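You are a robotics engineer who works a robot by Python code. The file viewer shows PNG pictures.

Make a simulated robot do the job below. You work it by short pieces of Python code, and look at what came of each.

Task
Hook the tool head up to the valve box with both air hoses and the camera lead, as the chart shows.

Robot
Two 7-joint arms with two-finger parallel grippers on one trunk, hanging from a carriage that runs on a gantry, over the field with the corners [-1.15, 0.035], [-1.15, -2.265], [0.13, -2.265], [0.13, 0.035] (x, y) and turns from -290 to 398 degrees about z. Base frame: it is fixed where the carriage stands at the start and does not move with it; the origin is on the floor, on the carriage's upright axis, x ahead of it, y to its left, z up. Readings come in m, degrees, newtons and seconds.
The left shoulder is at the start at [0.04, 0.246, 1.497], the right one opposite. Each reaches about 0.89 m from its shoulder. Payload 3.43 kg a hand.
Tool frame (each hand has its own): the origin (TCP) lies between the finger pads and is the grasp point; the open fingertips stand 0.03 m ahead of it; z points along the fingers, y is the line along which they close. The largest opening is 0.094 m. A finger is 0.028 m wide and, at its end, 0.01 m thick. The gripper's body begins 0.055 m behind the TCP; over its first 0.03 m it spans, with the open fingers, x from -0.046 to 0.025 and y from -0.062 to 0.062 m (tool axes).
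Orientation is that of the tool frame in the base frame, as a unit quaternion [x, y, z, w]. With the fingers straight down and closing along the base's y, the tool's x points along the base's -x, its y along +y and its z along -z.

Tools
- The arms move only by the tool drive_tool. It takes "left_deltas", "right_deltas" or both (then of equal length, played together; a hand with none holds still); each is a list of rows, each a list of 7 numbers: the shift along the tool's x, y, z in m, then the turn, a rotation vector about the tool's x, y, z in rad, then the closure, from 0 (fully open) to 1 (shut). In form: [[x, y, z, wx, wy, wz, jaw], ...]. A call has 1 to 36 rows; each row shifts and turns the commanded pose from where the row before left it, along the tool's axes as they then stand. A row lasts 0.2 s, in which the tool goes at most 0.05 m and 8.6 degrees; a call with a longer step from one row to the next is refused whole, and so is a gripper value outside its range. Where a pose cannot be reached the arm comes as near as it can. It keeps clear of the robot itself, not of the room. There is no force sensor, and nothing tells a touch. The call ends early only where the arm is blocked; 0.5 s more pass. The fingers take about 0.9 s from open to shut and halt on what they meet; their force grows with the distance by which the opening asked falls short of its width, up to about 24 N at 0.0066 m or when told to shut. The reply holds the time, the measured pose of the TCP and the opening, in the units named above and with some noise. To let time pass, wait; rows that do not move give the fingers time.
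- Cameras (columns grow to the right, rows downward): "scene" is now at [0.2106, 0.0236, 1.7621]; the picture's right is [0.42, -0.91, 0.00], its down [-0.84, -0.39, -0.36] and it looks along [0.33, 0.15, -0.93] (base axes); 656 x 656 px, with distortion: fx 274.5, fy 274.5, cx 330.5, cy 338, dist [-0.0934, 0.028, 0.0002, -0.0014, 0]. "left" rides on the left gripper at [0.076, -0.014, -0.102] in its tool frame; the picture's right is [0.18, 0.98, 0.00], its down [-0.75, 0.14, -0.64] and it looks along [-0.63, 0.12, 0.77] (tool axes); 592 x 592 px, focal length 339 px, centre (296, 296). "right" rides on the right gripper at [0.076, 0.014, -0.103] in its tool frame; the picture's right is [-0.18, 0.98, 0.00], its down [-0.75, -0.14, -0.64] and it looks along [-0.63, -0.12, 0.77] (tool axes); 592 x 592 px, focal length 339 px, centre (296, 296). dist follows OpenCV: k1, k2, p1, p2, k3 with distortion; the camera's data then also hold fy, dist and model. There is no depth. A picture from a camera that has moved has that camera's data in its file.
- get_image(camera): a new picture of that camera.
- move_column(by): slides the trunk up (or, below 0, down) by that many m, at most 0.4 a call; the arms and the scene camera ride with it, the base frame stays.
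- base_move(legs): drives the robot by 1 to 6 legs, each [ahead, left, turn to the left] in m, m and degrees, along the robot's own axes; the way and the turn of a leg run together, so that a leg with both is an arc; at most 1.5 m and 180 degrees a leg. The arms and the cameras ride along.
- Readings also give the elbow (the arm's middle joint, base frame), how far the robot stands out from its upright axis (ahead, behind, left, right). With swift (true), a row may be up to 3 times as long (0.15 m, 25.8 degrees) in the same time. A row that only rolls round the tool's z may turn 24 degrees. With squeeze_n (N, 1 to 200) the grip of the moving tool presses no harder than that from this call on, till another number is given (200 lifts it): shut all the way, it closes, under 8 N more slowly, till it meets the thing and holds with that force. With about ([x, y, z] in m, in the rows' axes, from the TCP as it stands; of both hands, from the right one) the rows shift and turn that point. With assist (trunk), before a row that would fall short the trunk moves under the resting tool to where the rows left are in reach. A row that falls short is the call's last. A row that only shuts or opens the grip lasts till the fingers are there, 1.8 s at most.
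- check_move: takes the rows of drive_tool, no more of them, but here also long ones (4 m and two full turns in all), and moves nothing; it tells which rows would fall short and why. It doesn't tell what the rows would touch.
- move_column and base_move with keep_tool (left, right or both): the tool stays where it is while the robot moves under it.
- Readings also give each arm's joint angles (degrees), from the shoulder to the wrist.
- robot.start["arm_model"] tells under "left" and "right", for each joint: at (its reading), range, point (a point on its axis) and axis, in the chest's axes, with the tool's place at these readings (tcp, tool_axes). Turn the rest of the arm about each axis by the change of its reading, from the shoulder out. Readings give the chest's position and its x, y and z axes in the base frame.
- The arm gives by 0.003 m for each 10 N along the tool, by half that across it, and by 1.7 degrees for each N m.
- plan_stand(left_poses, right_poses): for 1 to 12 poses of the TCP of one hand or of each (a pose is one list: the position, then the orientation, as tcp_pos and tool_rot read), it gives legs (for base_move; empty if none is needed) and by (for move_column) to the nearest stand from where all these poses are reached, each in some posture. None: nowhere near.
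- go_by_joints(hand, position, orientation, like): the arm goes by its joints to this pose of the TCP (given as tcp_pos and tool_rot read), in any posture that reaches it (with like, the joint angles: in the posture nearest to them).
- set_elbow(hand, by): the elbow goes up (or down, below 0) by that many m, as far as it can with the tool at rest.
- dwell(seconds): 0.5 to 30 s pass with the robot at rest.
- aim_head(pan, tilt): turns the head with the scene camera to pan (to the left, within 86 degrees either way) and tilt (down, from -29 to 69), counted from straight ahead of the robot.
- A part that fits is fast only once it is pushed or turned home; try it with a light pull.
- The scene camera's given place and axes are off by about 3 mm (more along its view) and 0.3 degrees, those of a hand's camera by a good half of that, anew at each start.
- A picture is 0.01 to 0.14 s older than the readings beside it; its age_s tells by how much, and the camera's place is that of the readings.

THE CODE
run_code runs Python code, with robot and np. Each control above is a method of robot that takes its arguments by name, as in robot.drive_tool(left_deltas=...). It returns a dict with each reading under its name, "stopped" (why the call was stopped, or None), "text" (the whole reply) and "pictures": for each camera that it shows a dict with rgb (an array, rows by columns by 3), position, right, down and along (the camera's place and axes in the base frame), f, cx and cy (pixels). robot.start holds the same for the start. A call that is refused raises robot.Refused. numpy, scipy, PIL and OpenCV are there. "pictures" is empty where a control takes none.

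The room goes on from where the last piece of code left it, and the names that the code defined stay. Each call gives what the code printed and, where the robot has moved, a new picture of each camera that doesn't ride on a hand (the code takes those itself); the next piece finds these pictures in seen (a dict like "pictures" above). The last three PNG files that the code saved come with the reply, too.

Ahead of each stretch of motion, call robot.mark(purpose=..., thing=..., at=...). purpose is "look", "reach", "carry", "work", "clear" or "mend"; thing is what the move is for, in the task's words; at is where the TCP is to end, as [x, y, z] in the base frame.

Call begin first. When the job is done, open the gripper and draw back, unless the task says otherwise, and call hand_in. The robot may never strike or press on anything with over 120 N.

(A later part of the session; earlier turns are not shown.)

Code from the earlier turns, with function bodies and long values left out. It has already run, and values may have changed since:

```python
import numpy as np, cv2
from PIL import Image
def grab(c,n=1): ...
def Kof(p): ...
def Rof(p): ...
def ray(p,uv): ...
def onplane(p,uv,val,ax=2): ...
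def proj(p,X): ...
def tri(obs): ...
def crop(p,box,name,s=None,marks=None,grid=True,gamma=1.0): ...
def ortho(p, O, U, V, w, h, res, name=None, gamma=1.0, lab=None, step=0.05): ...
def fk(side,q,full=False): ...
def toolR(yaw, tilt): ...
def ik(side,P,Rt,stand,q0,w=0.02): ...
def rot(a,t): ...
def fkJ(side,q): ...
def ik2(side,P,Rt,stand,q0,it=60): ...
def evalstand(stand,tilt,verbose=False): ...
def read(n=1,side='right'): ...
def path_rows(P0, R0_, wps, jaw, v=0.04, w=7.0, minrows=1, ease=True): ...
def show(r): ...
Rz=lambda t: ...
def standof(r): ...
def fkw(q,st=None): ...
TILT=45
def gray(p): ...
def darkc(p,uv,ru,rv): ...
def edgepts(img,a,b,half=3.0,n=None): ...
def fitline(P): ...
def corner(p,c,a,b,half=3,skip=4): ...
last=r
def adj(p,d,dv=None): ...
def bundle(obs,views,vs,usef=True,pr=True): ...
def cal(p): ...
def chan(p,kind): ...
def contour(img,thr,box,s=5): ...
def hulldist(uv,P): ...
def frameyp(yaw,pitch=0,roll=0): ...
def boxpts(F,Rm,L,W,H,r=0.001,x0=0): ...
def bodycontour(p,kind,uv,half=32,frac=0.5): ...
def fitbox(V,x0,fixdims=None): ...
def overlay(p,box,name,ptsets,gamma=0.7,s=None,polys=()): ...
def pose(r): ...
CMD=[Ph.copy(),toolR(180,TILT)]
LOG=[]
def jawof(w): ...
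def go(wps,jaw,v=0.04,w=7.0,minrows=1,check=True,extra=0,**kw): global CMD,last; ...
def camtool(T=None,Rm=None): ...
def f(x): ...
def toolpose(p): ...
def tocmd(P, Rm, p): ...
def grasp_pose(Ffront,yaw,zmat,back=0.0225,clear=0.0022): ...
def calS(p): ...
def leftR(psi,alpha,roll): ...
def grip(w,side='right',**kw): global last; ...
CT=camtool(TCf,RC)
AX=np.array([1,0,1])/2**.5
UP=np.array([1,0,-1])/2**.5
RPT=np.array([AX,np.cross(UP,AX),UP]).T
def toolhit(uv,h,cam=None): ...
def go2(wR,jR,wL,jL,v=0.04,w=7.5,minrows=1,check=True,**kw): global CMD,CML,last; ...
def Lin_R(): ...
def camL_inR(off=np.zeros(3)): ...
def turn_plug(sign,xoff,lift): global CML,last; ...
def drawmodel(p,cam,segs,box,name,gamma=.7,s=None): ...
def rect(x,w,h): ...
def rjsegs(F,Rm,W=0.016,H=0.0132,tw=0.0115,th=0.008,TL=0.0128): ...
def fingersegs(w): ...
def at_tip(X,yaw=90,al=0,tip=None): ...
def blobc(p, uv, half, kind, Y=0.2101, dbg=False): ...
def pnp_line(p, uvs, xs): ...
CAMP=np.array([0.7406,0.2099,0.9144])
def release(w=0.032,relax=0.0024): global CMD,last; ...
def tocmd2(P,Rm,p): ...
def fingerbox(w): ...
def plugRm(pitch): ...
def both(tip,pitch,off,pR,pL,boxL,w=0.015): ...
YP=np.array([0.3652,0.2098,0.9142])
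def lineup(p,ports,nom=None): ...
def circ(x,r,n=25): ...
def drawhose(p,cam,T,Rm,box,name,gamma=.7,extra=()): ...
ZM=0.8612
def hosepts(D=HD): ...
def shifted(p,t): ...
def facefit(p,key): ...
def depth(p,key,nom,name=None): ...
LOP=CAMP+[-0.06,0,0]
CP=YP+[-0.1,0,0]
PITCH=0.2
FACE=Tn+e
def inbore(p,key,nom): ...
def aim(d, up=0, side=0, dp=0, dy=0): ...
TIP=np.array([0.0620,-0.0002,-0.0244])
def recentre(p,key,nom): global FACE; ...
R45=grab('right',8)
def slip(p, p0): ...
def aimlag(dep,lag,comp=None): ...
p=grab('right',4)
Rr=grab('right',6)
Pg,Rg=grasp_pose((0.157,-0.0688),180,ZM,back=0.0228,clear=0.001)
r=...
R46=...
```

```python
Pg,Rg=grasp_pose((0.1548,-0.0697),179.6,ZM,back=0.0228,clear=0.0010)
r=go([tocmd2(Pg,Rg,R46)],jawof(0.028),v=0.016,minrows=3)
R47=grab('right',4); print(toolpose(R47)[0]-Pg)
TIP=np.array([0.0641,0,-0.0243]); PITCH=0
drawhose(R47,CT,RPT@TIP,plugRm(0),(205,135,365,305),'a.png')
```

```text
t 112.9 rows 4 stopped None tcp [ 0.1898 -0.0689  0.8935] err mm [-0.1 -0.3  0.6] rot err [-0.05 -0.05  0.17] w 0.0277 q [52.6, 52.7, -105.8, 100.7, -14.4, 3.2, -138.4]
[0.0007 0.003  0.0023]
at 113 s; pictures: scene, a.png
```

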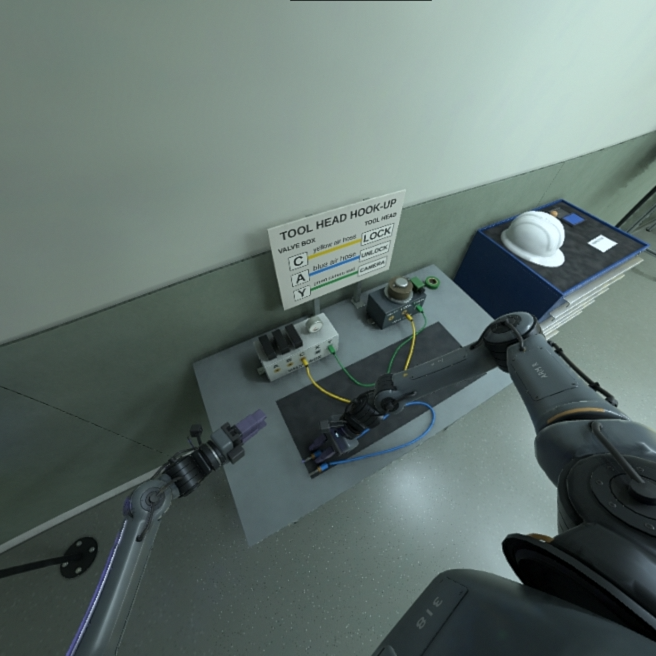

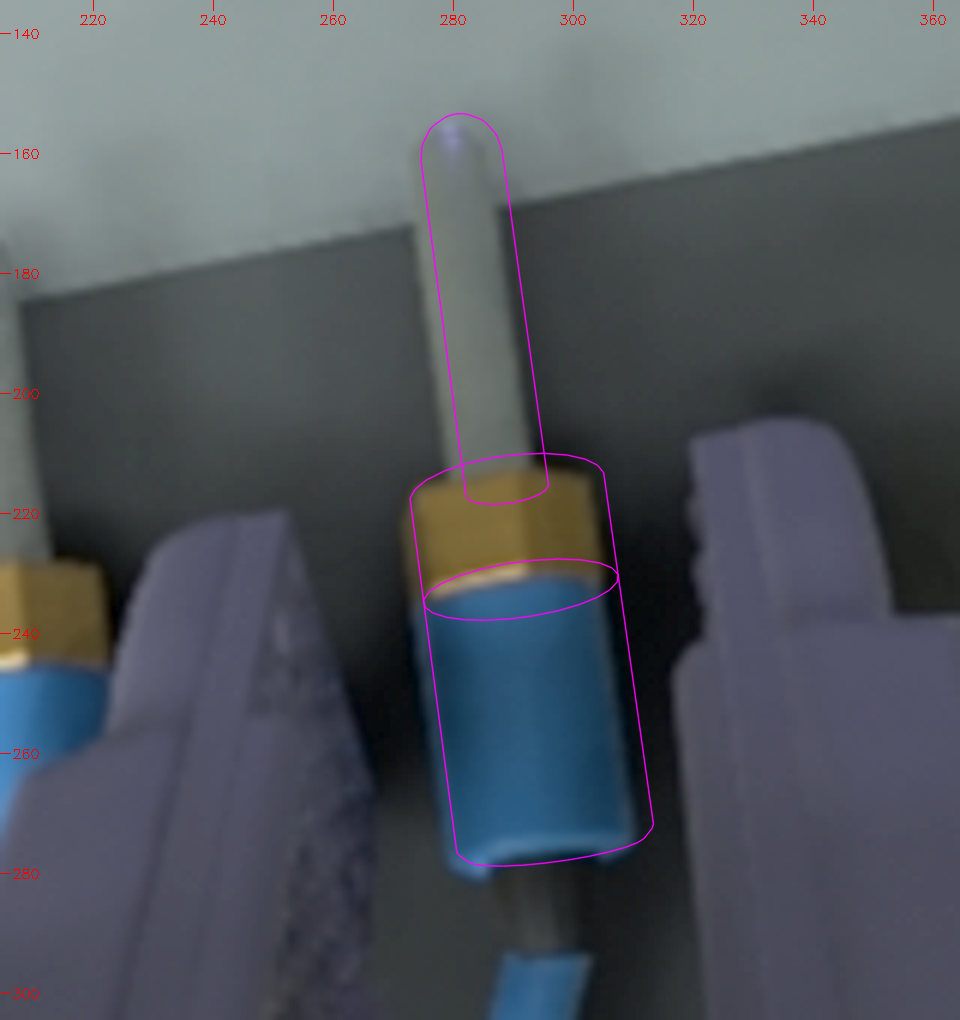

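```python
r=grip(None)
UNP=CAMP+[-0.12,0,0]
TIP=np.array([0.0636,0.0,-0.0240]); PITCH=0.2
robot.mark(purpose='carry',thing='blue air hose to UNLOCK on the tool head',at=list(map(float,at_tip(UNP+[0,0.03,0])[0])))
r=go([(CMD[0]+[0.006,0.012,0.06],toolR(170,TILT)),at_tip((0.30,0.11,1.03),97)],1.0,v=0.04,w=8)
if r:
    R48=grab('right',8); L48=grab('left',14)
    drawhose(R48,CT,RPT@TIP,plugRm(PITCH),(245,135,335,295),'a.png')
    cl=camL_inR(np.zeros(3))
    # side view rectified into the plug's own upright plane
    a=ortho(dict(cl,rgb=L48['rgb']),RPT@np.array([-0.005,0,0.005]),AX,-UP,0.08,0.045,0.0000625,gamma=.7)
    for z in (-0.021,-0.024,-0.027): cv2.line(a,(0,int((0.005-z)/0.0000625)),(1280,int((0.005-z)/0.0000625)),(255,0,255) if z==-0.024 else (0,255,255),1)
    F=np.array([(.0138,0,0.0),(.0138,0,.03),(-.0138,0,.03),(-.0138,0,0)]); F[:,1]=-0.007
    for yy in (-0.007,-0.016):
        F[:,1]=yy; o=cl['position']; G=o+(F-o)*(o[1]/(o[1]-yy)); G=G@RPT
        cv2.polylines(a,[np.c_[(G[:,0]+0.005)/0.0000625,(0.005-G[:,2])/0.0000625].astype(np.int32)],False,(255,255,0),1)
    Image.fromarray(a).save('b.png')
```

```text
t 113.9 stopped None wR 0.0126 wL 0.0298 R [0.1899, -0.0689, 0.8933] L [0.0585, 0.0459, 1.0033]
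t 117.0 rows 13 stopped None tcp [0.3087 0.0468 1.0562] err mm [ 0.9 -0.1  2.2] rot err [ 0.07 -0.16 -0.05] w 0.0127 q [55.2, 68.3, -89.2, 127.3, -21.6, -59.1, -70.2]
at 117 s; pictures: scene, a.png, b.png
```

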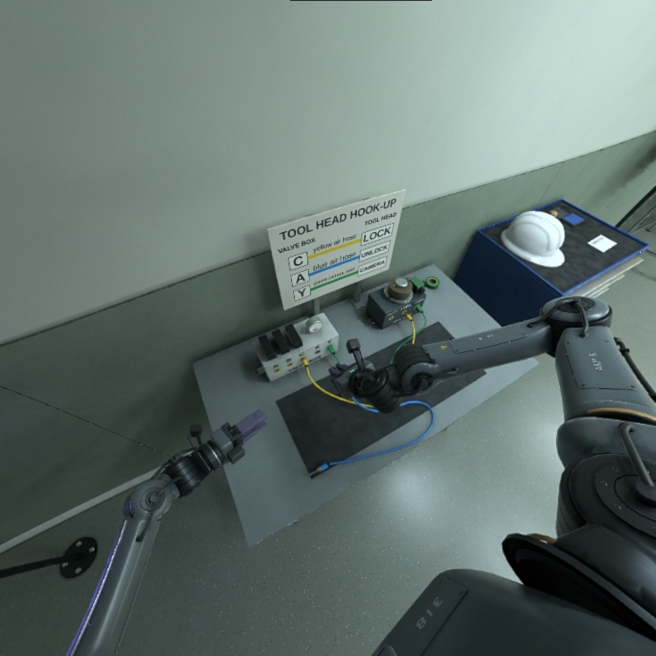

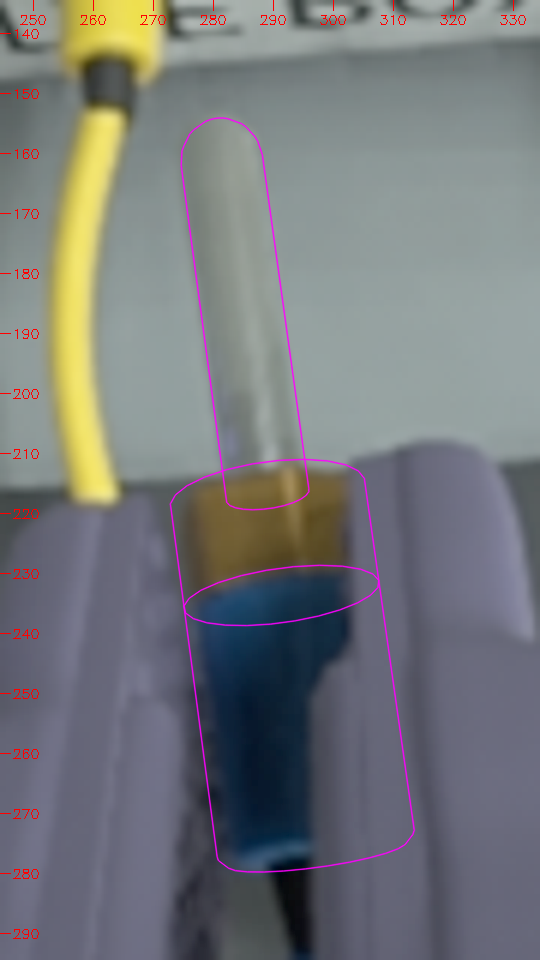

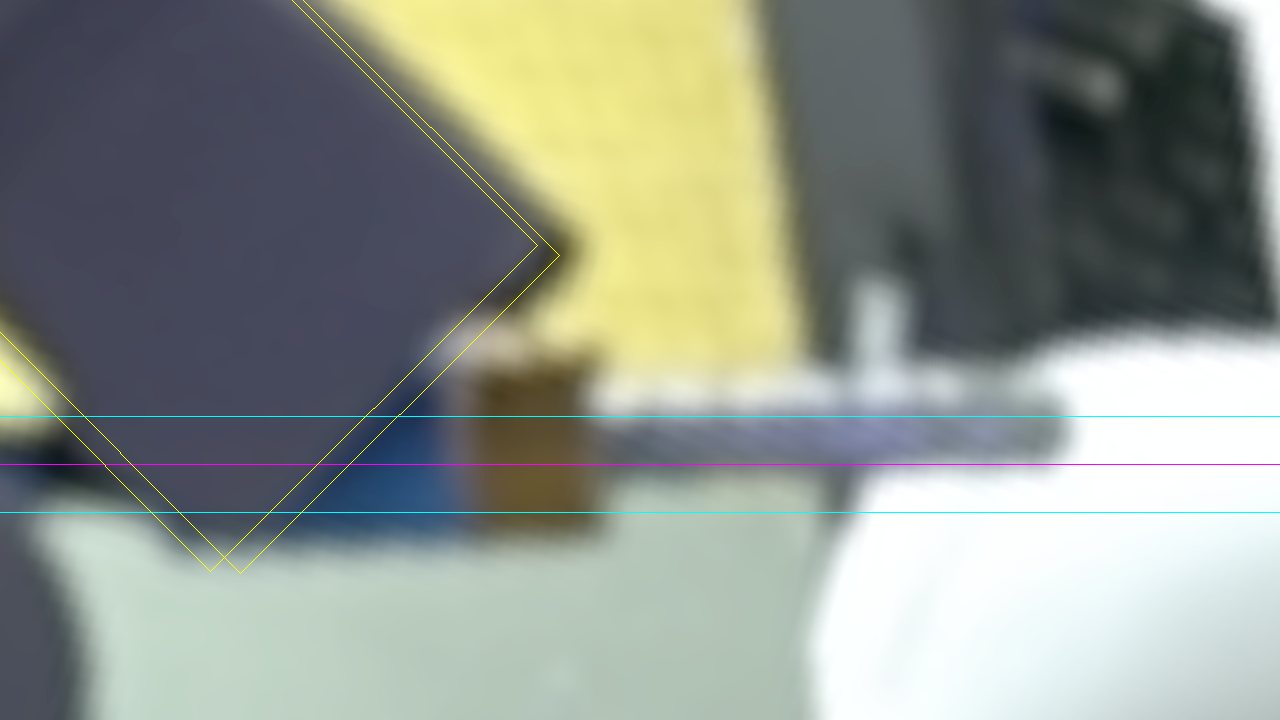

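```python
TIP=np.array([0.0633,0.0,-0.0230]); PITCH=0.7
r=go([at_tip((0.48,0.135,1.03),92,-PITCH),at_tip((0.612,0.17,0.94),90,-PITCH),at_tip(UNP+[0,-0.008,-0.0005],90,-PITCH)],1.0,v=0.04,extra=1)
if r:
    R49=grab('right',8); recentre(R49,'T',UNP)
    drawhose(R49,CT,RPT@TIP,plugRm(PITCH),(245,120,335,295),'a.png')
    L49=grab('left',14); _=ortho(L49,(UNP[0],0.12,0.95),(0,1,0),(0,0,-1),0.12,0.07,0.0001,'c.png',gamma=.8,step=0.005)
```

```text
t 119.7 rows 13 stopped None tcp [0.6204 0.1388 0.9395] err mm [-0.2 -0.1  1.8] rot err [ 0.24  0.18 -0.01] w 0.0127 q [49.9, 76.0, -97.9, 80.9, 1.7, -11.3, -81.3]
depth -7.48 | tip x,z [0.27 1.51] | mouth x,z [0.26 1.54] | yaw 0.08 pitch 0.18 | lag -1.6 lean -0.0001
at 120 s; pictures: scene, a.png, c.png
```

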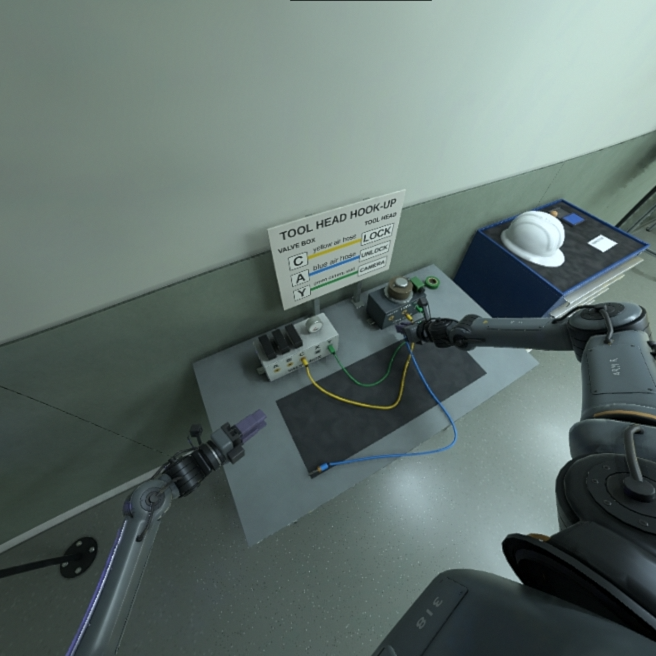

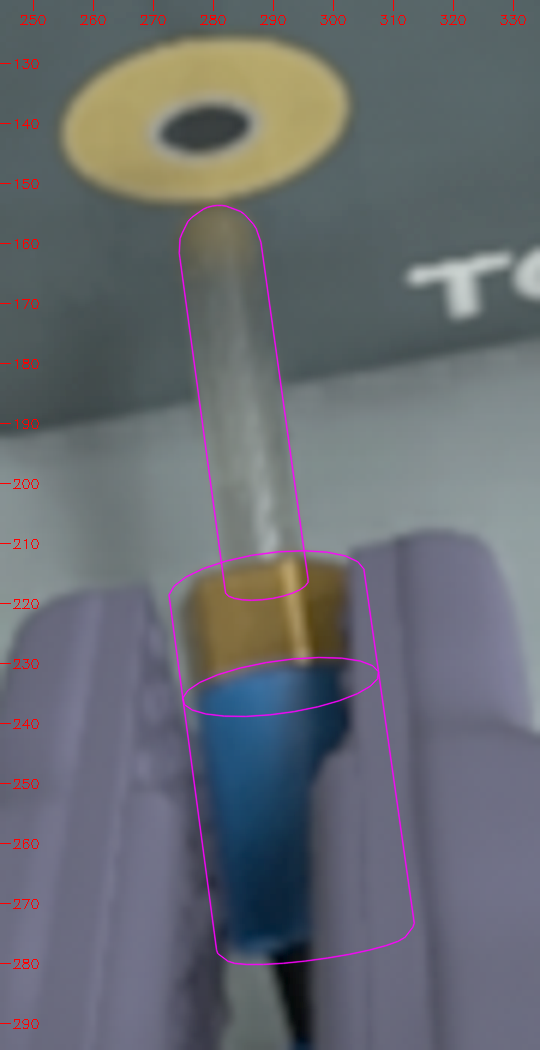

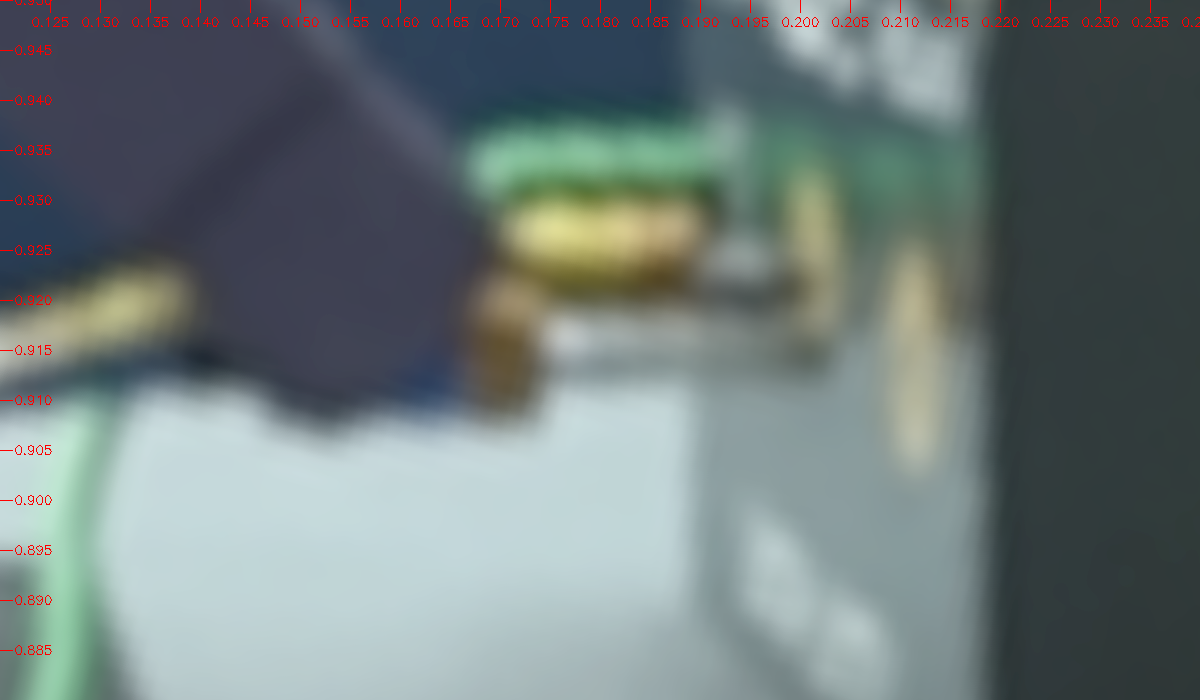

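```python
R=grab('right',3)
print(CMD, TIP, PITCH, FACE)
from PIL import Image
Image.fromarray(R['rgb']).save('r_now.png')
S=grab('scene',1)
Image.fromarray(S['rgb']).save('s_now.png')
```

```text
[array([0.6206, 0.1389, 0.9377]), array([[ 0.    ,  1.    ,  0.    ],
       [ 0.7157, -0.    ,  0.6984],
       [ 0.6984,  0.    , -0.7157]])] [ 0.0633  0.     -0.023 ] 0.7 [0.6203 0.2094 0.9124]
at 120 s; pictures: r_now.png, s_now.png
```

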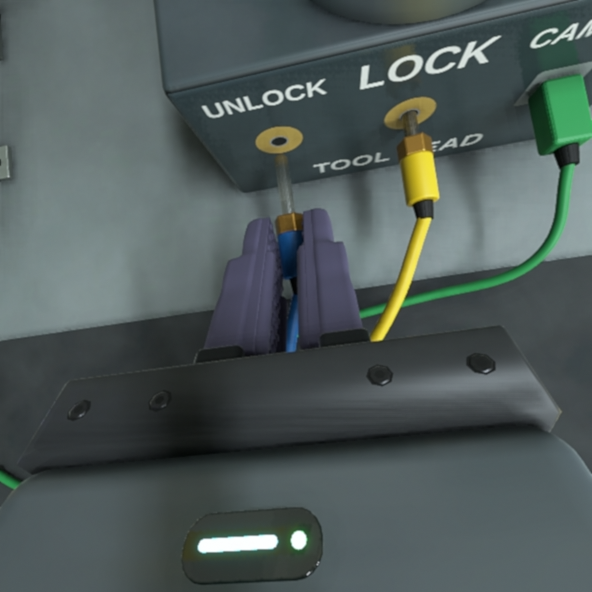

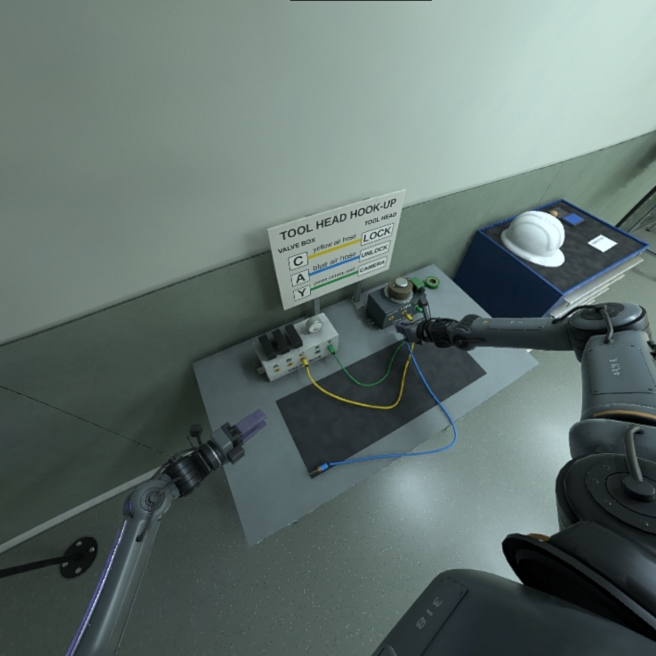

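```python
R50=R
from scipy.spatial.transform import Rotation as R
inbore(R50,'T',UNP)
robot.mark(purpose='work',thing='blue air hose into UNLOCK',at=[float(v) for v in aim(0.030)[0]])
go([aim(-0.001)],1.0,v=0.003,extra=2)
R51=grab('right',3)
inbore(R51,'T',UNP)
drawhose(R51,CT,RPT@TIP,plugRm(PITCH),(220,90,370,290),'a.png')
```

```text
depth -7.52 | tip x,z [0.27 1.52] | mouth x,z [0.26 1.55] | yaw 0.08 pitch 0.18 | lag 0.0 lean -0.0001
t 121.1 rows 6 stopped None tcp [0.6199 0.1464 0.9375] err mm [-0.4  1.   1.4] rot err [ 0.24  0.18 -0.01] w 0.0128 q [50.0, 75.0, -97.7, 79.5, 1.3, -10.9, -81.2]
depth -0.92 | tip x,z [ 0.13 -0.2 ] | mouth x,z [ 0.13 -0.2 ] | yaw 0.09 pitch 0.20 | lag -0.1 lean 0.0000
at 121 s; pictures: scene, a.png
```

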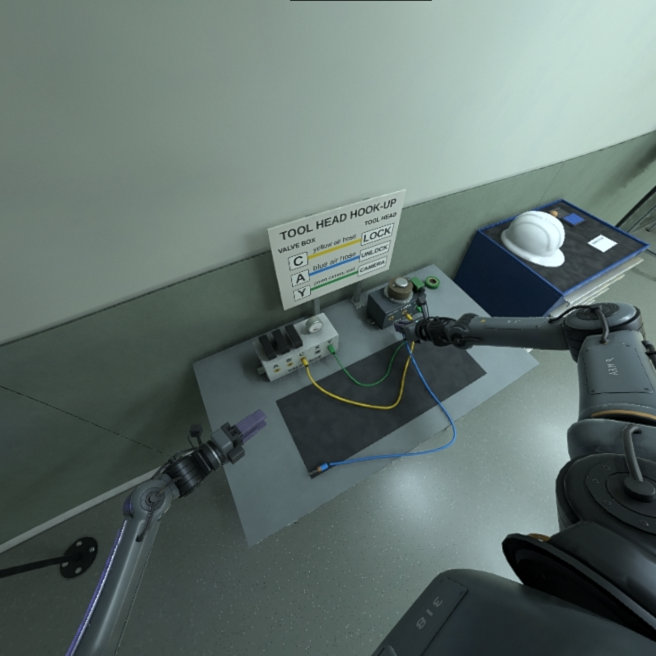

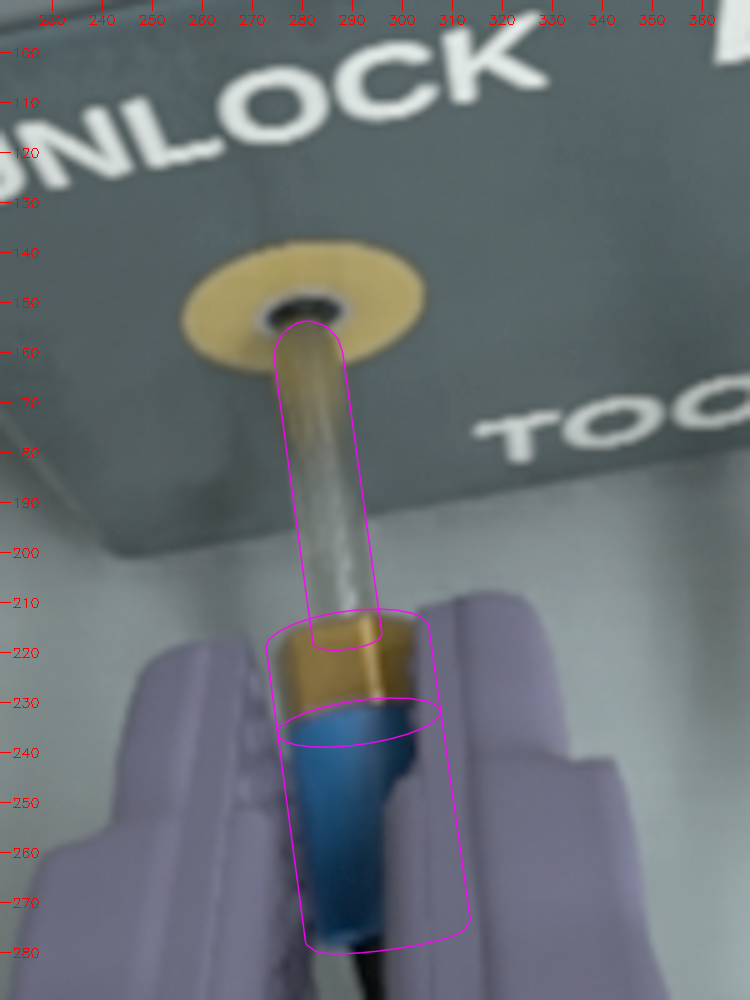

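```python
L51=grab('left',4)
uv=proj(L51,UNP)[0]; print(uv)
crop(L51,(int(uv[0])-45,int(uv[1])-35,int(uv[0])+45,int(uv[1])+35),'b.png',gamma=0.7)
R51b=grab('right',3); inbore(R51b,'T',UNP)
```

```text
[329.2211  91.7127]
depth -0.92 | tip x,z [ 0.13 -0.2 ] | mouth x,z [ 0.13 -0.2 ] | yaw 0.09 pitch 0.20 | lag -0.1 lean 0.0000
at 121 s; pictures: b.png
```

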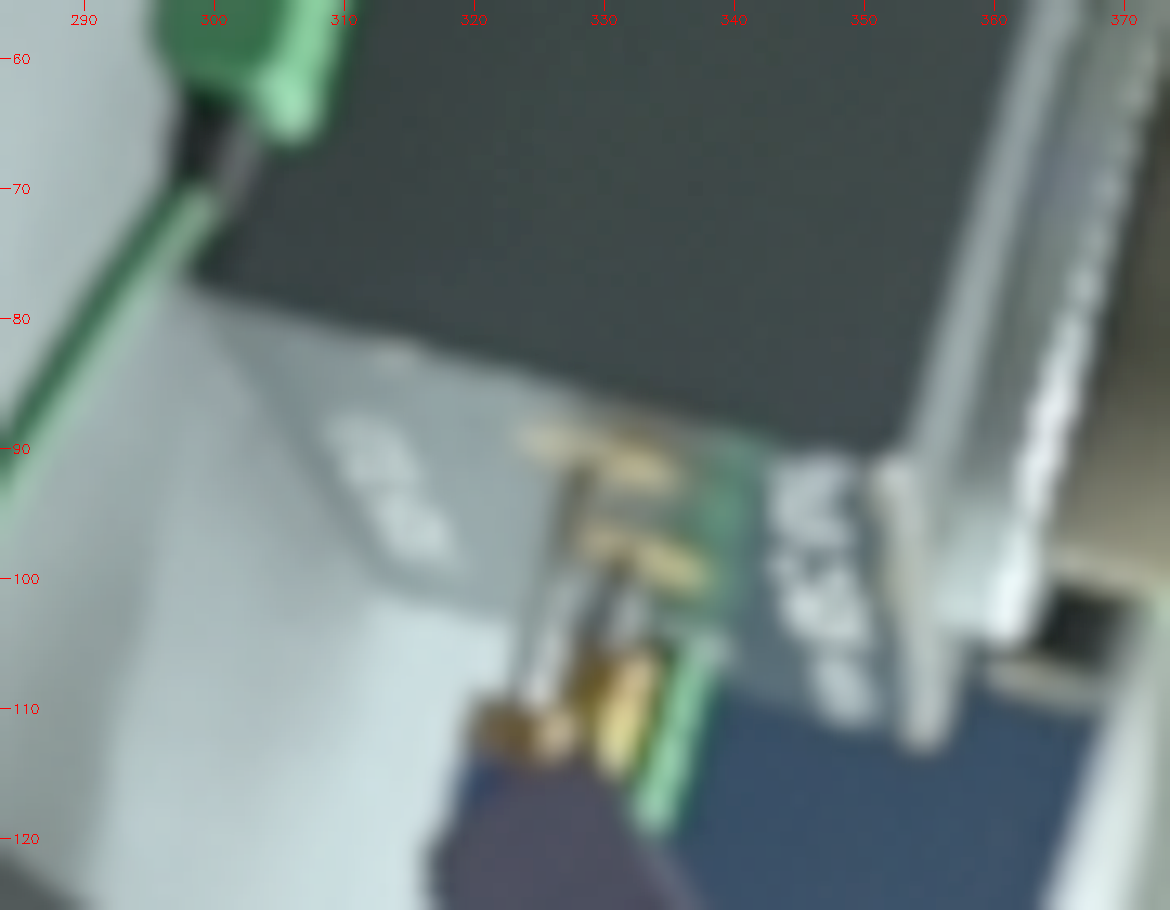

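```python
recentre(R51b,'T',UNP)
go([aim(0.002),aim(0.0235,0.0004,0,0.35)],1.0,v=0.006,extra=1)
R52=grab('right',3)
inbore(R52,'T',UNP)
drawhose(R52,CT,RPT@TIP,plugRm(PITCH),(220,120,370,320),'a.png')
```

```text
depth -0.92 | tip x,z [ 0.13 -0.2 ] | mouth x,z [ 0.13 -0.2 ] | yaw 0.09 pitch 0.20 | lag -0.1 lean 0.0000
t 122.7 rows 7 stopped None tcp [0.6214 0.1612 0.9361] err mm [ 1.2 -8.4 -0.4] rot err [-0.99  0.06  0.29] w 0.0128 q [51.3, 72.7, -96.7, 75.8, -1.7, -9.3, -81.1]
depth 14.96 | tip x,z [ 0.21 -1.88] | mouth x,z [ 0.26 -1.73] | yaw 0.19 pitch -0.56 | lag 8.5 lean 0.0016
at 123 s; pictures: scene, a.png
```

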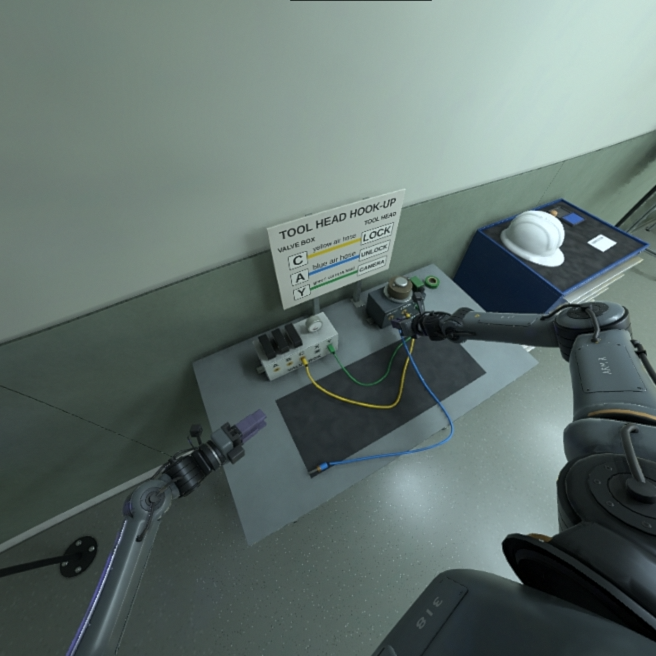

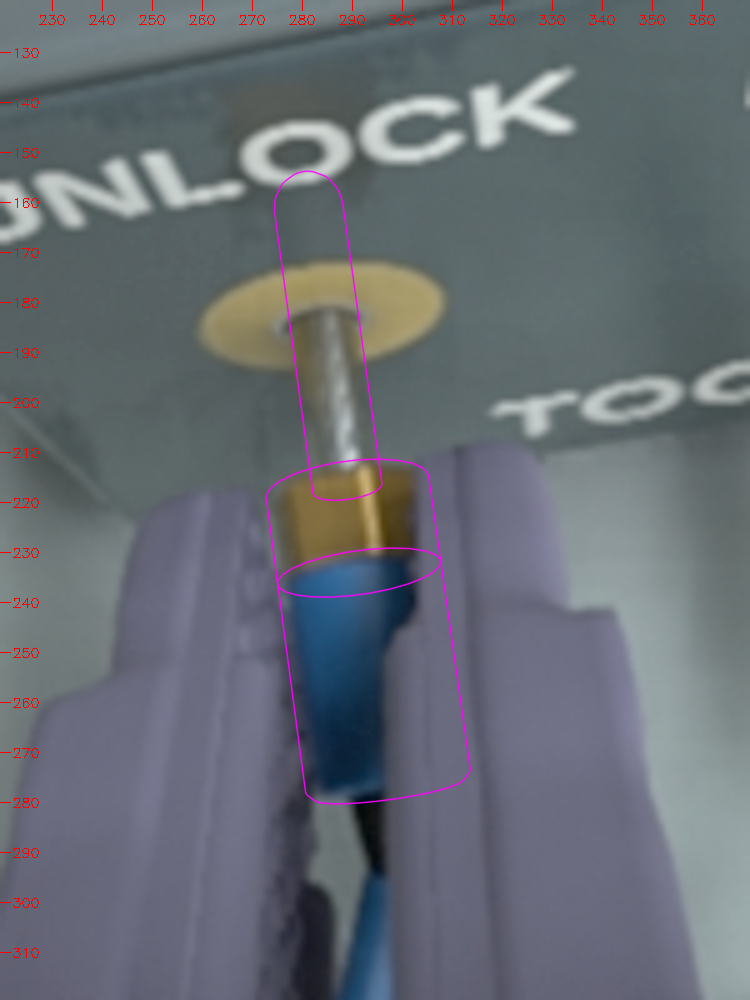

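```python
def aimL(dep,lag,up,dp,side=0.0,dy=0.0):
    Rt=toolR(90+dy,TILT-PITCH+dp); ax=Rt@plugRm(PITCH)[:,0]
    Tm=FACE+[side,lag,up]
    return Tm+ax*dep-Rt@RPT@TIP,Rt
go([aimL(0.018,0.0065,0.0019,0.9,-0.0001,-0.15),aimL(0.020,0.008,0.0022,1.0,-0.0001,-0.15)],1.0,v=0.003,extra=1)
R53=grab('right',3)
inbore(R53,'T',UNP)
drawhose(R53,CT,RPT@TIP,plugRm(PITCH),(220,120,370,320),'a.png')
```

```text
t 123.4 rows 3 stopped None tcp [0.62   0.1637 0.9365] err mm [ -0.  -10.2  -1.3] rot err [-1.13 -0.18  0.16] w 0.0128 q [51.2, 72.4, -96.6, 75.5, -1.4, -9.7, -81.1]
depth 16.62 | tip x,z [ 0.25 -1.72] | mouth x,z [ 0.25 -1.64] | yaw 0.01 pitch -0.29 | lag 11.4 lean 0.0022
at 123 s; pictures: scene, a.png
```

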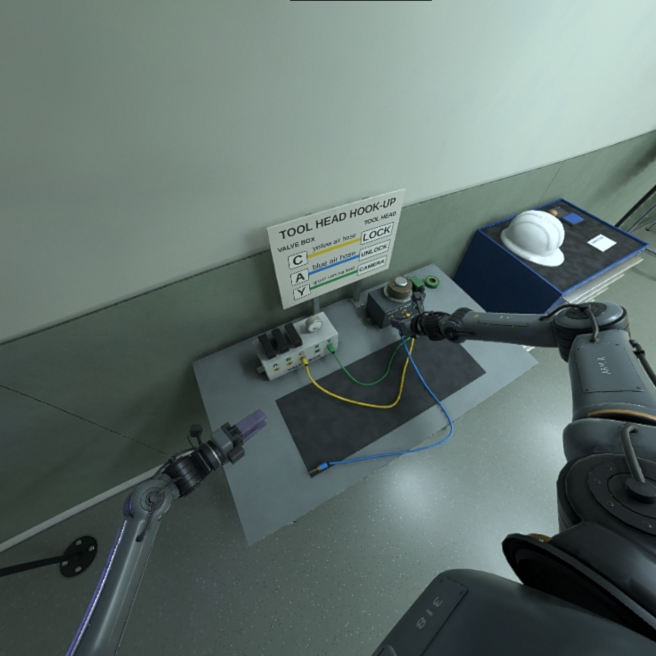

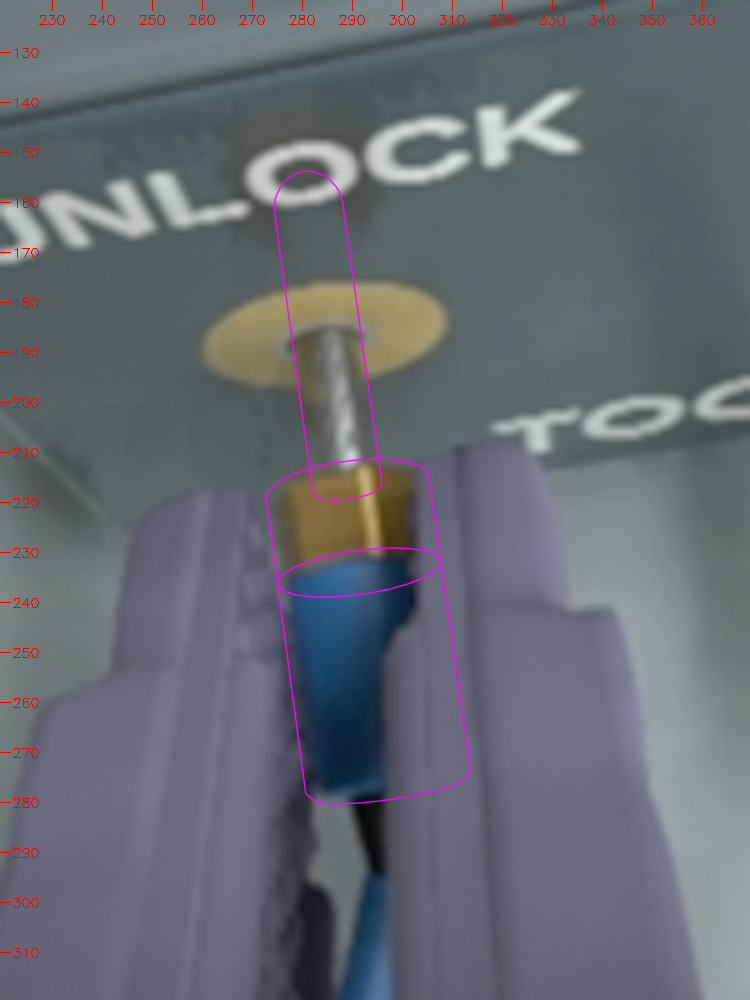

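```python
names=[k for k,v in globals().items() if isinstance(v,dict) and 'rgb' in v and k[0]=='R']
print(names)
for i,(c,r) in enumerate(LOG):
    if r['clock']>78:
        P,Rm=pose(r); T=c[0]+c[1]@RPT@TIP
        print(i,r['clock'],'cmdtip',(T*1000).round(1),'cmdpitch %.2f'%np.degrees(np.arcsin((c[1]@plugRm(0)[:,0])[2])),'err',((P-c[0])*1000).round(1),np.degrees(R.from_matrix(Rm@c[1].T).as_rotvec()).round(2),'chest',r['chest position'] if 'chest position' in r else None,r['chest axes'][2])
print(last.keys())
```

```text
['R0', 'R2', 'R3', 'R4', 'R5', 'R6', 'Rr', 'R7', 'R8', 'R9', 'R10', 'R11', 'R12', 'R13', 'R14', 'R15', 'R16', 'R17', 'R18', 'R19', 'R20', 'R21', 'R22', 'R23', 'R24', 'R25', 'R26', 'R27', 'R28', 'R29', 'R30', 'R31', 'R32', 'R33', 'R34', 'R35', 'R36', 'R37', 'R38', 'R39', 'R40', 'R41', 'R42', 'R43', 'R44', 'R45', 'RC_home', 'R46', 'R47', 'R48', 'R49', 'R50', 'R51', 'R51b', 'R52', 'R53']
23 78.6 cmdtip [680.4 223.4 913.8] cmdpitch -0.40 err [0.8 3.5 1. ] [-0.06 -0.12 -0.14] chest [0.1209, -0.4492, 1.4179] [0.0, -0.0007, 1.0]
24 83.1 cmdtip [118.8 -38.6 902.3] cmdpitch -0.00 err [ 0.9 -1.1  0.1] [-0.14  0.07  0.15] chest [0.1218, -0.4507, 1.418] [0.0, 0.0001, 1.0]
25 84.3 cmdtip [111.4 -36.8 869.4] cmdpitch -0.01 err [-0.2  0.4  1.8] [-0.06 -0.18 -0.12] chest [0.1219, -0.4506, 1.418] [-0.0001, 0.0, 1.0]
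26 88.6 cmdtip [265.4 199.9 914.2] cmdpitch -0.30 err [0.1 1.  1.2] [0.35 0.21 0.35] chest [0.122, -0.4508, 1.417] [-0.0001, 0.0, 1.0]
27 90.3 cmdtip [264.3 219.3 914. ] cmdpitch -0.20 err [-0.2 -0.5  0.7] [ 0.28  0.06 -0.15] chest [0.122, -0.4508, 1.4169] [-0.0001, 0.0001, 1.0]
28 91.5 cmdtip [264.3 227.3 914. ] cmdpitch -0.20 err [-0.2 -4.   1.5] [ 0.1   0.09 -0.22] chest [0.1217, -0.4521, 1.417] [-0.0004, 0.0007, 1.0]
29 92.3 cmdtip [264.3 231.8 914. ] cmdpitch -0.20 err [ 0.5 -3.5  0.6] [ 0.1   0.09 -0.22] chest [0.1216, -0.452, 1.4169] [-0.0003, 0.0006, 1.0]
30 92.9 cmdtip [264.3 235.8 914. ] cmdpitch -0.20 err [-0.4 -6.4  0.5] [ 0.02 -0.04 -0.11] chest [0.1218, -0.4525, 1.417] [-0.0004, 0.0011, 1.0]
31 93.6 cmdtip [264.3 241.3 914. ] cmdpitch -0.20 err [  0.5 -10.8   1. ] [-0.41 -0.18  0.01] chest [0.1222, -0.4528, 1.4154] [-0.0006, 0.0021, 1.0]
32 94.3 cmdtip [264.8 241.3 915.3] cmdpitch 0.80 err [  0.2 -10.4   0.5] [-0.9   0.12  0.14] chest [0.1221, -0.4527, 1.4153] [-0.0004, 0.002, 1.0]
33 95.2 cmdtip [264.9 245.3 915.7] cmdpitch 1.00 err [  0.1 -14.1   0.3] [-1.18 -0.17  0.19] chest [0.122, -0.4522, 1.4166] [-0.0006, 0.0028, 1.0]
34 96.8 cmdtip [264.3 225.6 913.7] cmdpitch -0.20 err [-1.   4.8  0.4] [0.2  0.07 0.03] chest [0.1215, -0.4497, 1.4173] [-0.0001, -0.0006, 1.0]
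35 97.6 cmdtip [264.3 222.6 913.7] cmdpitch -0.20 err [0.3 3.6 0.5] [0.35 0.07 0.03] chest [0.1215, -0.4497, 1.4173] [-0.0002, -0.0006, 1.0]
36 98.7 cmdtip [264.3 205.3 913.7] cmdpitch -0.20 err [-0.2 -0.3  0.8] [0.02 0.04 0.11] chest [0.1214, -0.4502, 1.4172] [0.0, 0.0, 1.0]
37 100.2 cmdtip [265.7 210.6 914.9] cmdpitch -0.20 err [-0.7  0.   1. ] [0.02 0.04 0.11] chest [0.1214, -0.4502, 1.4172] [0.0, 0.0, 1.0]
38 101.7 cmdtip [265.3 235.8 915.7] cmdpitch 0.10 err [-1.3 -4.7  1.1] [-0.56 -0.03  0.07] chest [0.1216, -0.4513, 1.417] [-0.0001, 0.0011, 1.0]
39 102.8 cmdtip [265.7 240.3 916.4] cmdpitch 0.80 err [-0.6 -8.  -1. ] [-0.9  -0.09  0.47] chest [0.122, -0.4533, 1.416] [-0.0003, 0.002, 1.0]
40 104.2 cmdtip [265.3 226.8 915.2] cmdpitch -0.20 err [-1.1  1.1 -0.5] [ 0.17 -0.02  0.26] chest [0.1215, -0.4507, 1.4164] [0.0001, -0.0002, 1.0]
41 105.8 cmdtip [266.1 245.2 917.2] cmdpitch 1.29 err [-1.1 -8.  -0.2] [-0.96  0.02  0.2 ] chest [0.121, -0.4524, 1.4158] [0.0, 0.0018, 1.0]
42 106.6 cmdtip [266.  252.7 917. ] cmdpitch 0.95 err [ -1.7 -10.4  -0.8] [-0.62  0.11  0.26] chest [0.1211, -0.4529, 1.4159] [-0.0002, 0.0024, 1.0]
43 107.9 cmdtip [265.1 237.  914.7] cmdpitch -0.54 err [-1.1  4.8  0.3] [0.26 0.3  0.03] chest [0.1214, -0.4498, 1.4147] [0.0003, -0.0009, 1.0]
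44 111.8 cmdtip [133.8 -68.8 902.3] cmdpitch -0.00 err [ 0.3 -1.  -1.2] [ 0.06  0.18 -0.15] chest [0.1207, -0.4509, 1.4176] [0.0001, 0.0, 1.0]
45 112.9 cmdtip [126.6 -68.3 869.7] cmdpitch -0.13 err [-0.1 -0.3  0.6] [-0.05 -0.05  0.17] chest [0.1207, -0.4508, 1.4176] [0.0001, -0.0001, 1.0]
46 117.0 cmdtip [ 300.   109.7 1031. ] cmdpitch -0.00 err [ 0.9 -0.1  2.2] [ 0.07 -0.16 -0.05] chest [0.1209, -0.4509, 1.4173] [-0.0002, 0.0, 1.0]
47 119.7 cmdtip [620.6 201.9 913.9] cmdpitch -0.70 err [-0.2 -0.1  1.8] [ 0.24  0.18 -0.01] chest [0.1206, -0.4508, 1.4172] [0.0001, -0.0001, 1.0]
48 121.1 cmdtip [620.3 208.4 912.4] cmdpitch -0.70 err [-0.4  1.   1.4] [ 0.24  0.18 -0.01] chest [0.1207, -0.4509, 1.4172] [0.0, 0.0, 1.0]
49 122.7 cmdtip [620.2 232.8 913.1] cmdpitch -0.35 err [ 1.2 -8.4 -0.4] [-0.99  0.06  0.29] chest [0.1216, -0.4525, 1.4175] [-0.0001, 0.0016, 1.0]
50 123.4 cmdtip [620.2 237.3 915.1] cmdpitch 0.30 err [ -0.  -10.2  -1.3] [-1.13 -0.18  0.16] chest [0.1205, -0.4525, 1.4167] [0.0, 0.0022, 1.0]
dict_keys(['stopped', 'text', 'clock', 'left_tcp_pos', 'left_tool_rot', 'left_gripper_width', 'left_joint angles', 'left_elbow', 'right_tcp_pos', 'right_tool_rot', 'right_gripper_width', 'right_joint angles', 'right_elbow', "right joints allow a turn about the tool's z of", 'trunk travel left (down, up)', 'robot x, y, heading', 'stands out', 'chest position', 'chest axes', 'head pan, tilt', 'pictures'])
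at 123 s; pictures: none, as the robot has not moved
```

```python
TIP0=np.array([0.0636,0,-0.0238])
for n in ['R%d'%i for i in range(22,54)]:
    p=globals()[n]; Pn,Rn=toolpose(p)
    if Pn[1]<0.1 or Pn[2]>0.96: continue
    key='T' if Pn[0]>0.5 else 'V'
    # nearest log entry by measured pose
    ds=[np.linalg.norm(pose(r)[0]-Pn)+0.1*np.linalg.norm(R.from_matrix(pose(r)[1]@Rn.T).as_rotvec()) for c,r in LOG]
    t,res=facefit(p,key)
    T=Pn+t+Rn@RPT@TIP0; ax=Rn@plugRm(0)[:,0]
    i=int(np.argmin(ds))
    print(n,key,'log',i,'t',(t*1000).round(2),'res %.2f'%res,'tip',(T*1000).round(2),'pitch %.2f yaw %.2f'%(np.degrees(np.arcsin(ax[2])),np.degrees(np.arctan2(ax[1],ax[0]))-90))
for i,(c,r) in enumerate(LOG):
    if 60<r['clock']<=79:
        P,Rm=pose(r); T=c[0]+c[1]@RPT@TIP0
        print(i,r['clock'],'cmdtip',(T*1000).round(1),'cmdpitch %.2f'%np.degrees(np.arcsin((c[1]@plugRm(0)[:,0])[2])),'err',((P-c[0])*1000).round(1),np.degrees(R.from_matrix(Rm@c[1].T).as_rotvec()).round(2),r['chest axes'][2])
print(UNP,LOP,CAMP,CP,YP)
```

```text
R23 V log 12 t [ 0.16 -1.29 -0.71] res 0.17 tip [364.97 215.84 918.69] pitch 7.50 yaw -0.02
R24 V log 13 t [-0.17  0.32 -0.5 ] res 0.18 tip [365.12 223.39 919.53] pitch 8.47 yaw -0.05
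R25 V log 14 t [-2.1  -0.57 -0.12] res 0.20 tip [365.28 229.34 920.72] pitch 8.54 yaw 0.01
R26 V log 15 t [-0.4  -1.01 -0.26] res 0.23 tip [364.83 238.63 920.53] pitch 8.23 yaw 0.07
R27 V log 16 t [-0.37  0.04 -0.18] res 0.24 tip [364.89 238.53 920.77] pitch 8.53 yaw -0.02
R32 T log 20 t [-0.5   0.64 -0.22] res 0.14 tip [681.38 199.82 913.42] pitch -1.42 yaw -0.01
R33 T log 21 t [-0.73  1.09 -0.61] res 0.14 tip [680.97 217.7  914.27] pitch -0.39 yaw -0.05
R34 T log 22 t [-0.99  0.46  0.52] res 0.20 tip [680.9  226.94 912.09] pitch -1.58 yaw 0.33
R35 T log 23 t [-0.61  0.15  0.14] res 0.19 tip [680.56 226.9  913.87] pitch -0.49 yaw -0.08
R38 V log 26 t [-1.3  -0.9  -0.04] res 0.27 tip [266.25 199.89 915.07] pitch 0.01 yaw -0.13
R39 V log 31 t [-0.87  0.96  0.25] res 0.26 tip [264.65 231.12 913.6 ] pitch -0.57 yaw -0.09
R40 V log 32 t [-0.7  -0.09 -0.14] res 0.28 tip [264.59 231.34 913.72] pitch -0.10 yaw 0.08
R41 V log 33 t [-2.35 -0.07  0.  ] res 0.26 tip [264.55 231.43 913.62] pitch -0.22 yaw 0.26
R42 V log 32 t [-1.55 -0.95 -1.28] res 0.25 tip [264.7  229.09 914.63] pitch -0.12 yaw -0.14
R43 V log 35 t [-0.8   0.62  0.27] res 0.19 tip [264.72 225.83 914.54] pitch -0.01 yaw -0.06
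R44 V log 36 t [-0.04 -0.25 -0.33] res 0.15 tip [263.67 205.16 913.65] pitch -0.22 yaw 0.15
R45 V log 37 t [-1.44 -0.31 -0.17] res 0.18 tip [265.38 209.7  914.45] pitch -0.19 yaw 0.03
R49 T log 47 t [-0.2  -0.32 -1.45] res 0.23 tip [620.87 202.71 915.11] pitch -0.52 yaw 0.08
R50 T log 47 t [-0.2  -0.37 -1.44] res 0.23 tip [620.86 202.67 915.12] pitch -0.52 yaw 0.08
R51 T log 48 t [-0.36 -0.33  0.9 ] res 0.23 tip [620.73 209.27 913.4 ] pitch -0.50 yaw 0.09
R52 T log 49 t [1.3  0.38 0.88] res 0.22 tip [620.81 225.14 911.71] pitch -1.26 yaw 0.19
R53 T log 50 t [ 0.77  0.27 -0.18] res 0.23 tip [620.85 226.8  911.87] pitch -0.99 yaw 0.00
14 60.2 cmdtip [365.4 232.3 919.9] cmdpitch 8.80 err [-0.1 -2.6  0.8] [-0.34 -0.11 -0.15] [-0.0001, 0.0005, 1.0]
15 61.5 cmdtip [365.4 245.8 919.9] cmdpitch 8.80 err [-0.1 -5.3  0.5] [-0.52  0.    0.  ] [-0.0002, 0.0015, 1.0]
16 62.4 cmdtip [365.4 236.9 919.9] cmdpitch 8.80 err [-0.1  3.5  0.4] [-0.38  0.    0.  ] [0.0002, -0.0002, 1.0]
17 66.3 cmdtip [132.7   0.1 901.5] cmdpitch -0.00 err [0.1 0.4 2.1] [ 0.27  0.03 -0.15] [0.0, 0.0, 1.0]
18 67.4 cmdtip [127.   -1.  868.3] cmdpitch -0.05 err [-0.4  0.4  1.9] [-0.14  0.08 -0.08] [0.0, -0.0001, 1.0]
19 70.9 cmdtip [310.  130.1 995.5] cmdpitch -0.00 err [-1.3  0.5  0.9] [ 0.11  0.08 -0.28] [0.0, 0.0001, 1.0]
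20 73.7 cmdtip [680.9 199.8 912.4] cmdpitch -1.20 err [-0.3  0.5 -0.3] [-0.24 -0.08 -0.03] [0.0, -0.0001, 1.0]
21 75.7 cmdtip [680.4 217.9 913. ] cmdpitch -0.40 err [0.3 0.8 0.9] [ 0.01 -0.11  0.04] [0.0, 0.0001, 1.0]
22 77.3 cmdtip [680.4 239.9 913. ] cmdpitch -0.40 err [  0.6 -12.3  -0.8] [-1.01 -0.08  0.41] [0.0, 0.0023, 1.0]
23 78.6 cmdtip [680.4 223.7 913. ] cmdpitch -0.40 err [0.8 3.5 1. ] [-0.06 -0.12 -0.14] [0.0, -0.0007, 1.0]
[0.6206 0.2099 0.9144] [0.6806 0.2099 0.9144] [0.7406 0.2099 0.9144] [0.2652 0.2098 0.9142] [0.3652 0.2098 0.9142]
at 123 s; pictures: none, as the robot has not moved
```

```python
go([aimL(0.020,0.008,0.0022,2.3,-0.0001,-0.15)],1.0,v=0.003,w=0.6,extra=1)
R54=grab('right',3)
inbore(R54,'T',UNP)
L54=grab('left',6)
uv=proj(L54,UNP)[0]
crop(L54,(int(uv[0])-25,int(uv[1])-15,int(uv[0])+25,int(uv[1])+35),'b.png',gamma=0.7)
drawhose(R54,CT,RPT@TIP,plugRm(PITCH),(220,120,370,320),'a.png')
```

```text
t 124.5 rows 5 stopped None tcp [0.6197 0.1623 0.9354] err mm [ -0.3 -11.1  -1.4] rot err [-1.45 -0.29  0.2 ] w 0.0128 q [50.5, 72.2, -96.7, 75.4, 0.5, -9.8, -81.5]
depth 17.28 | tip x,z [ 0.18 -1.56] | mouth x,z [ 0.19 -1.84] | yaw 0.05 pitch 0.91 | lag 10.7 lean 0.0023
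at 125 s; pictures: scene, b.png, a.png
```

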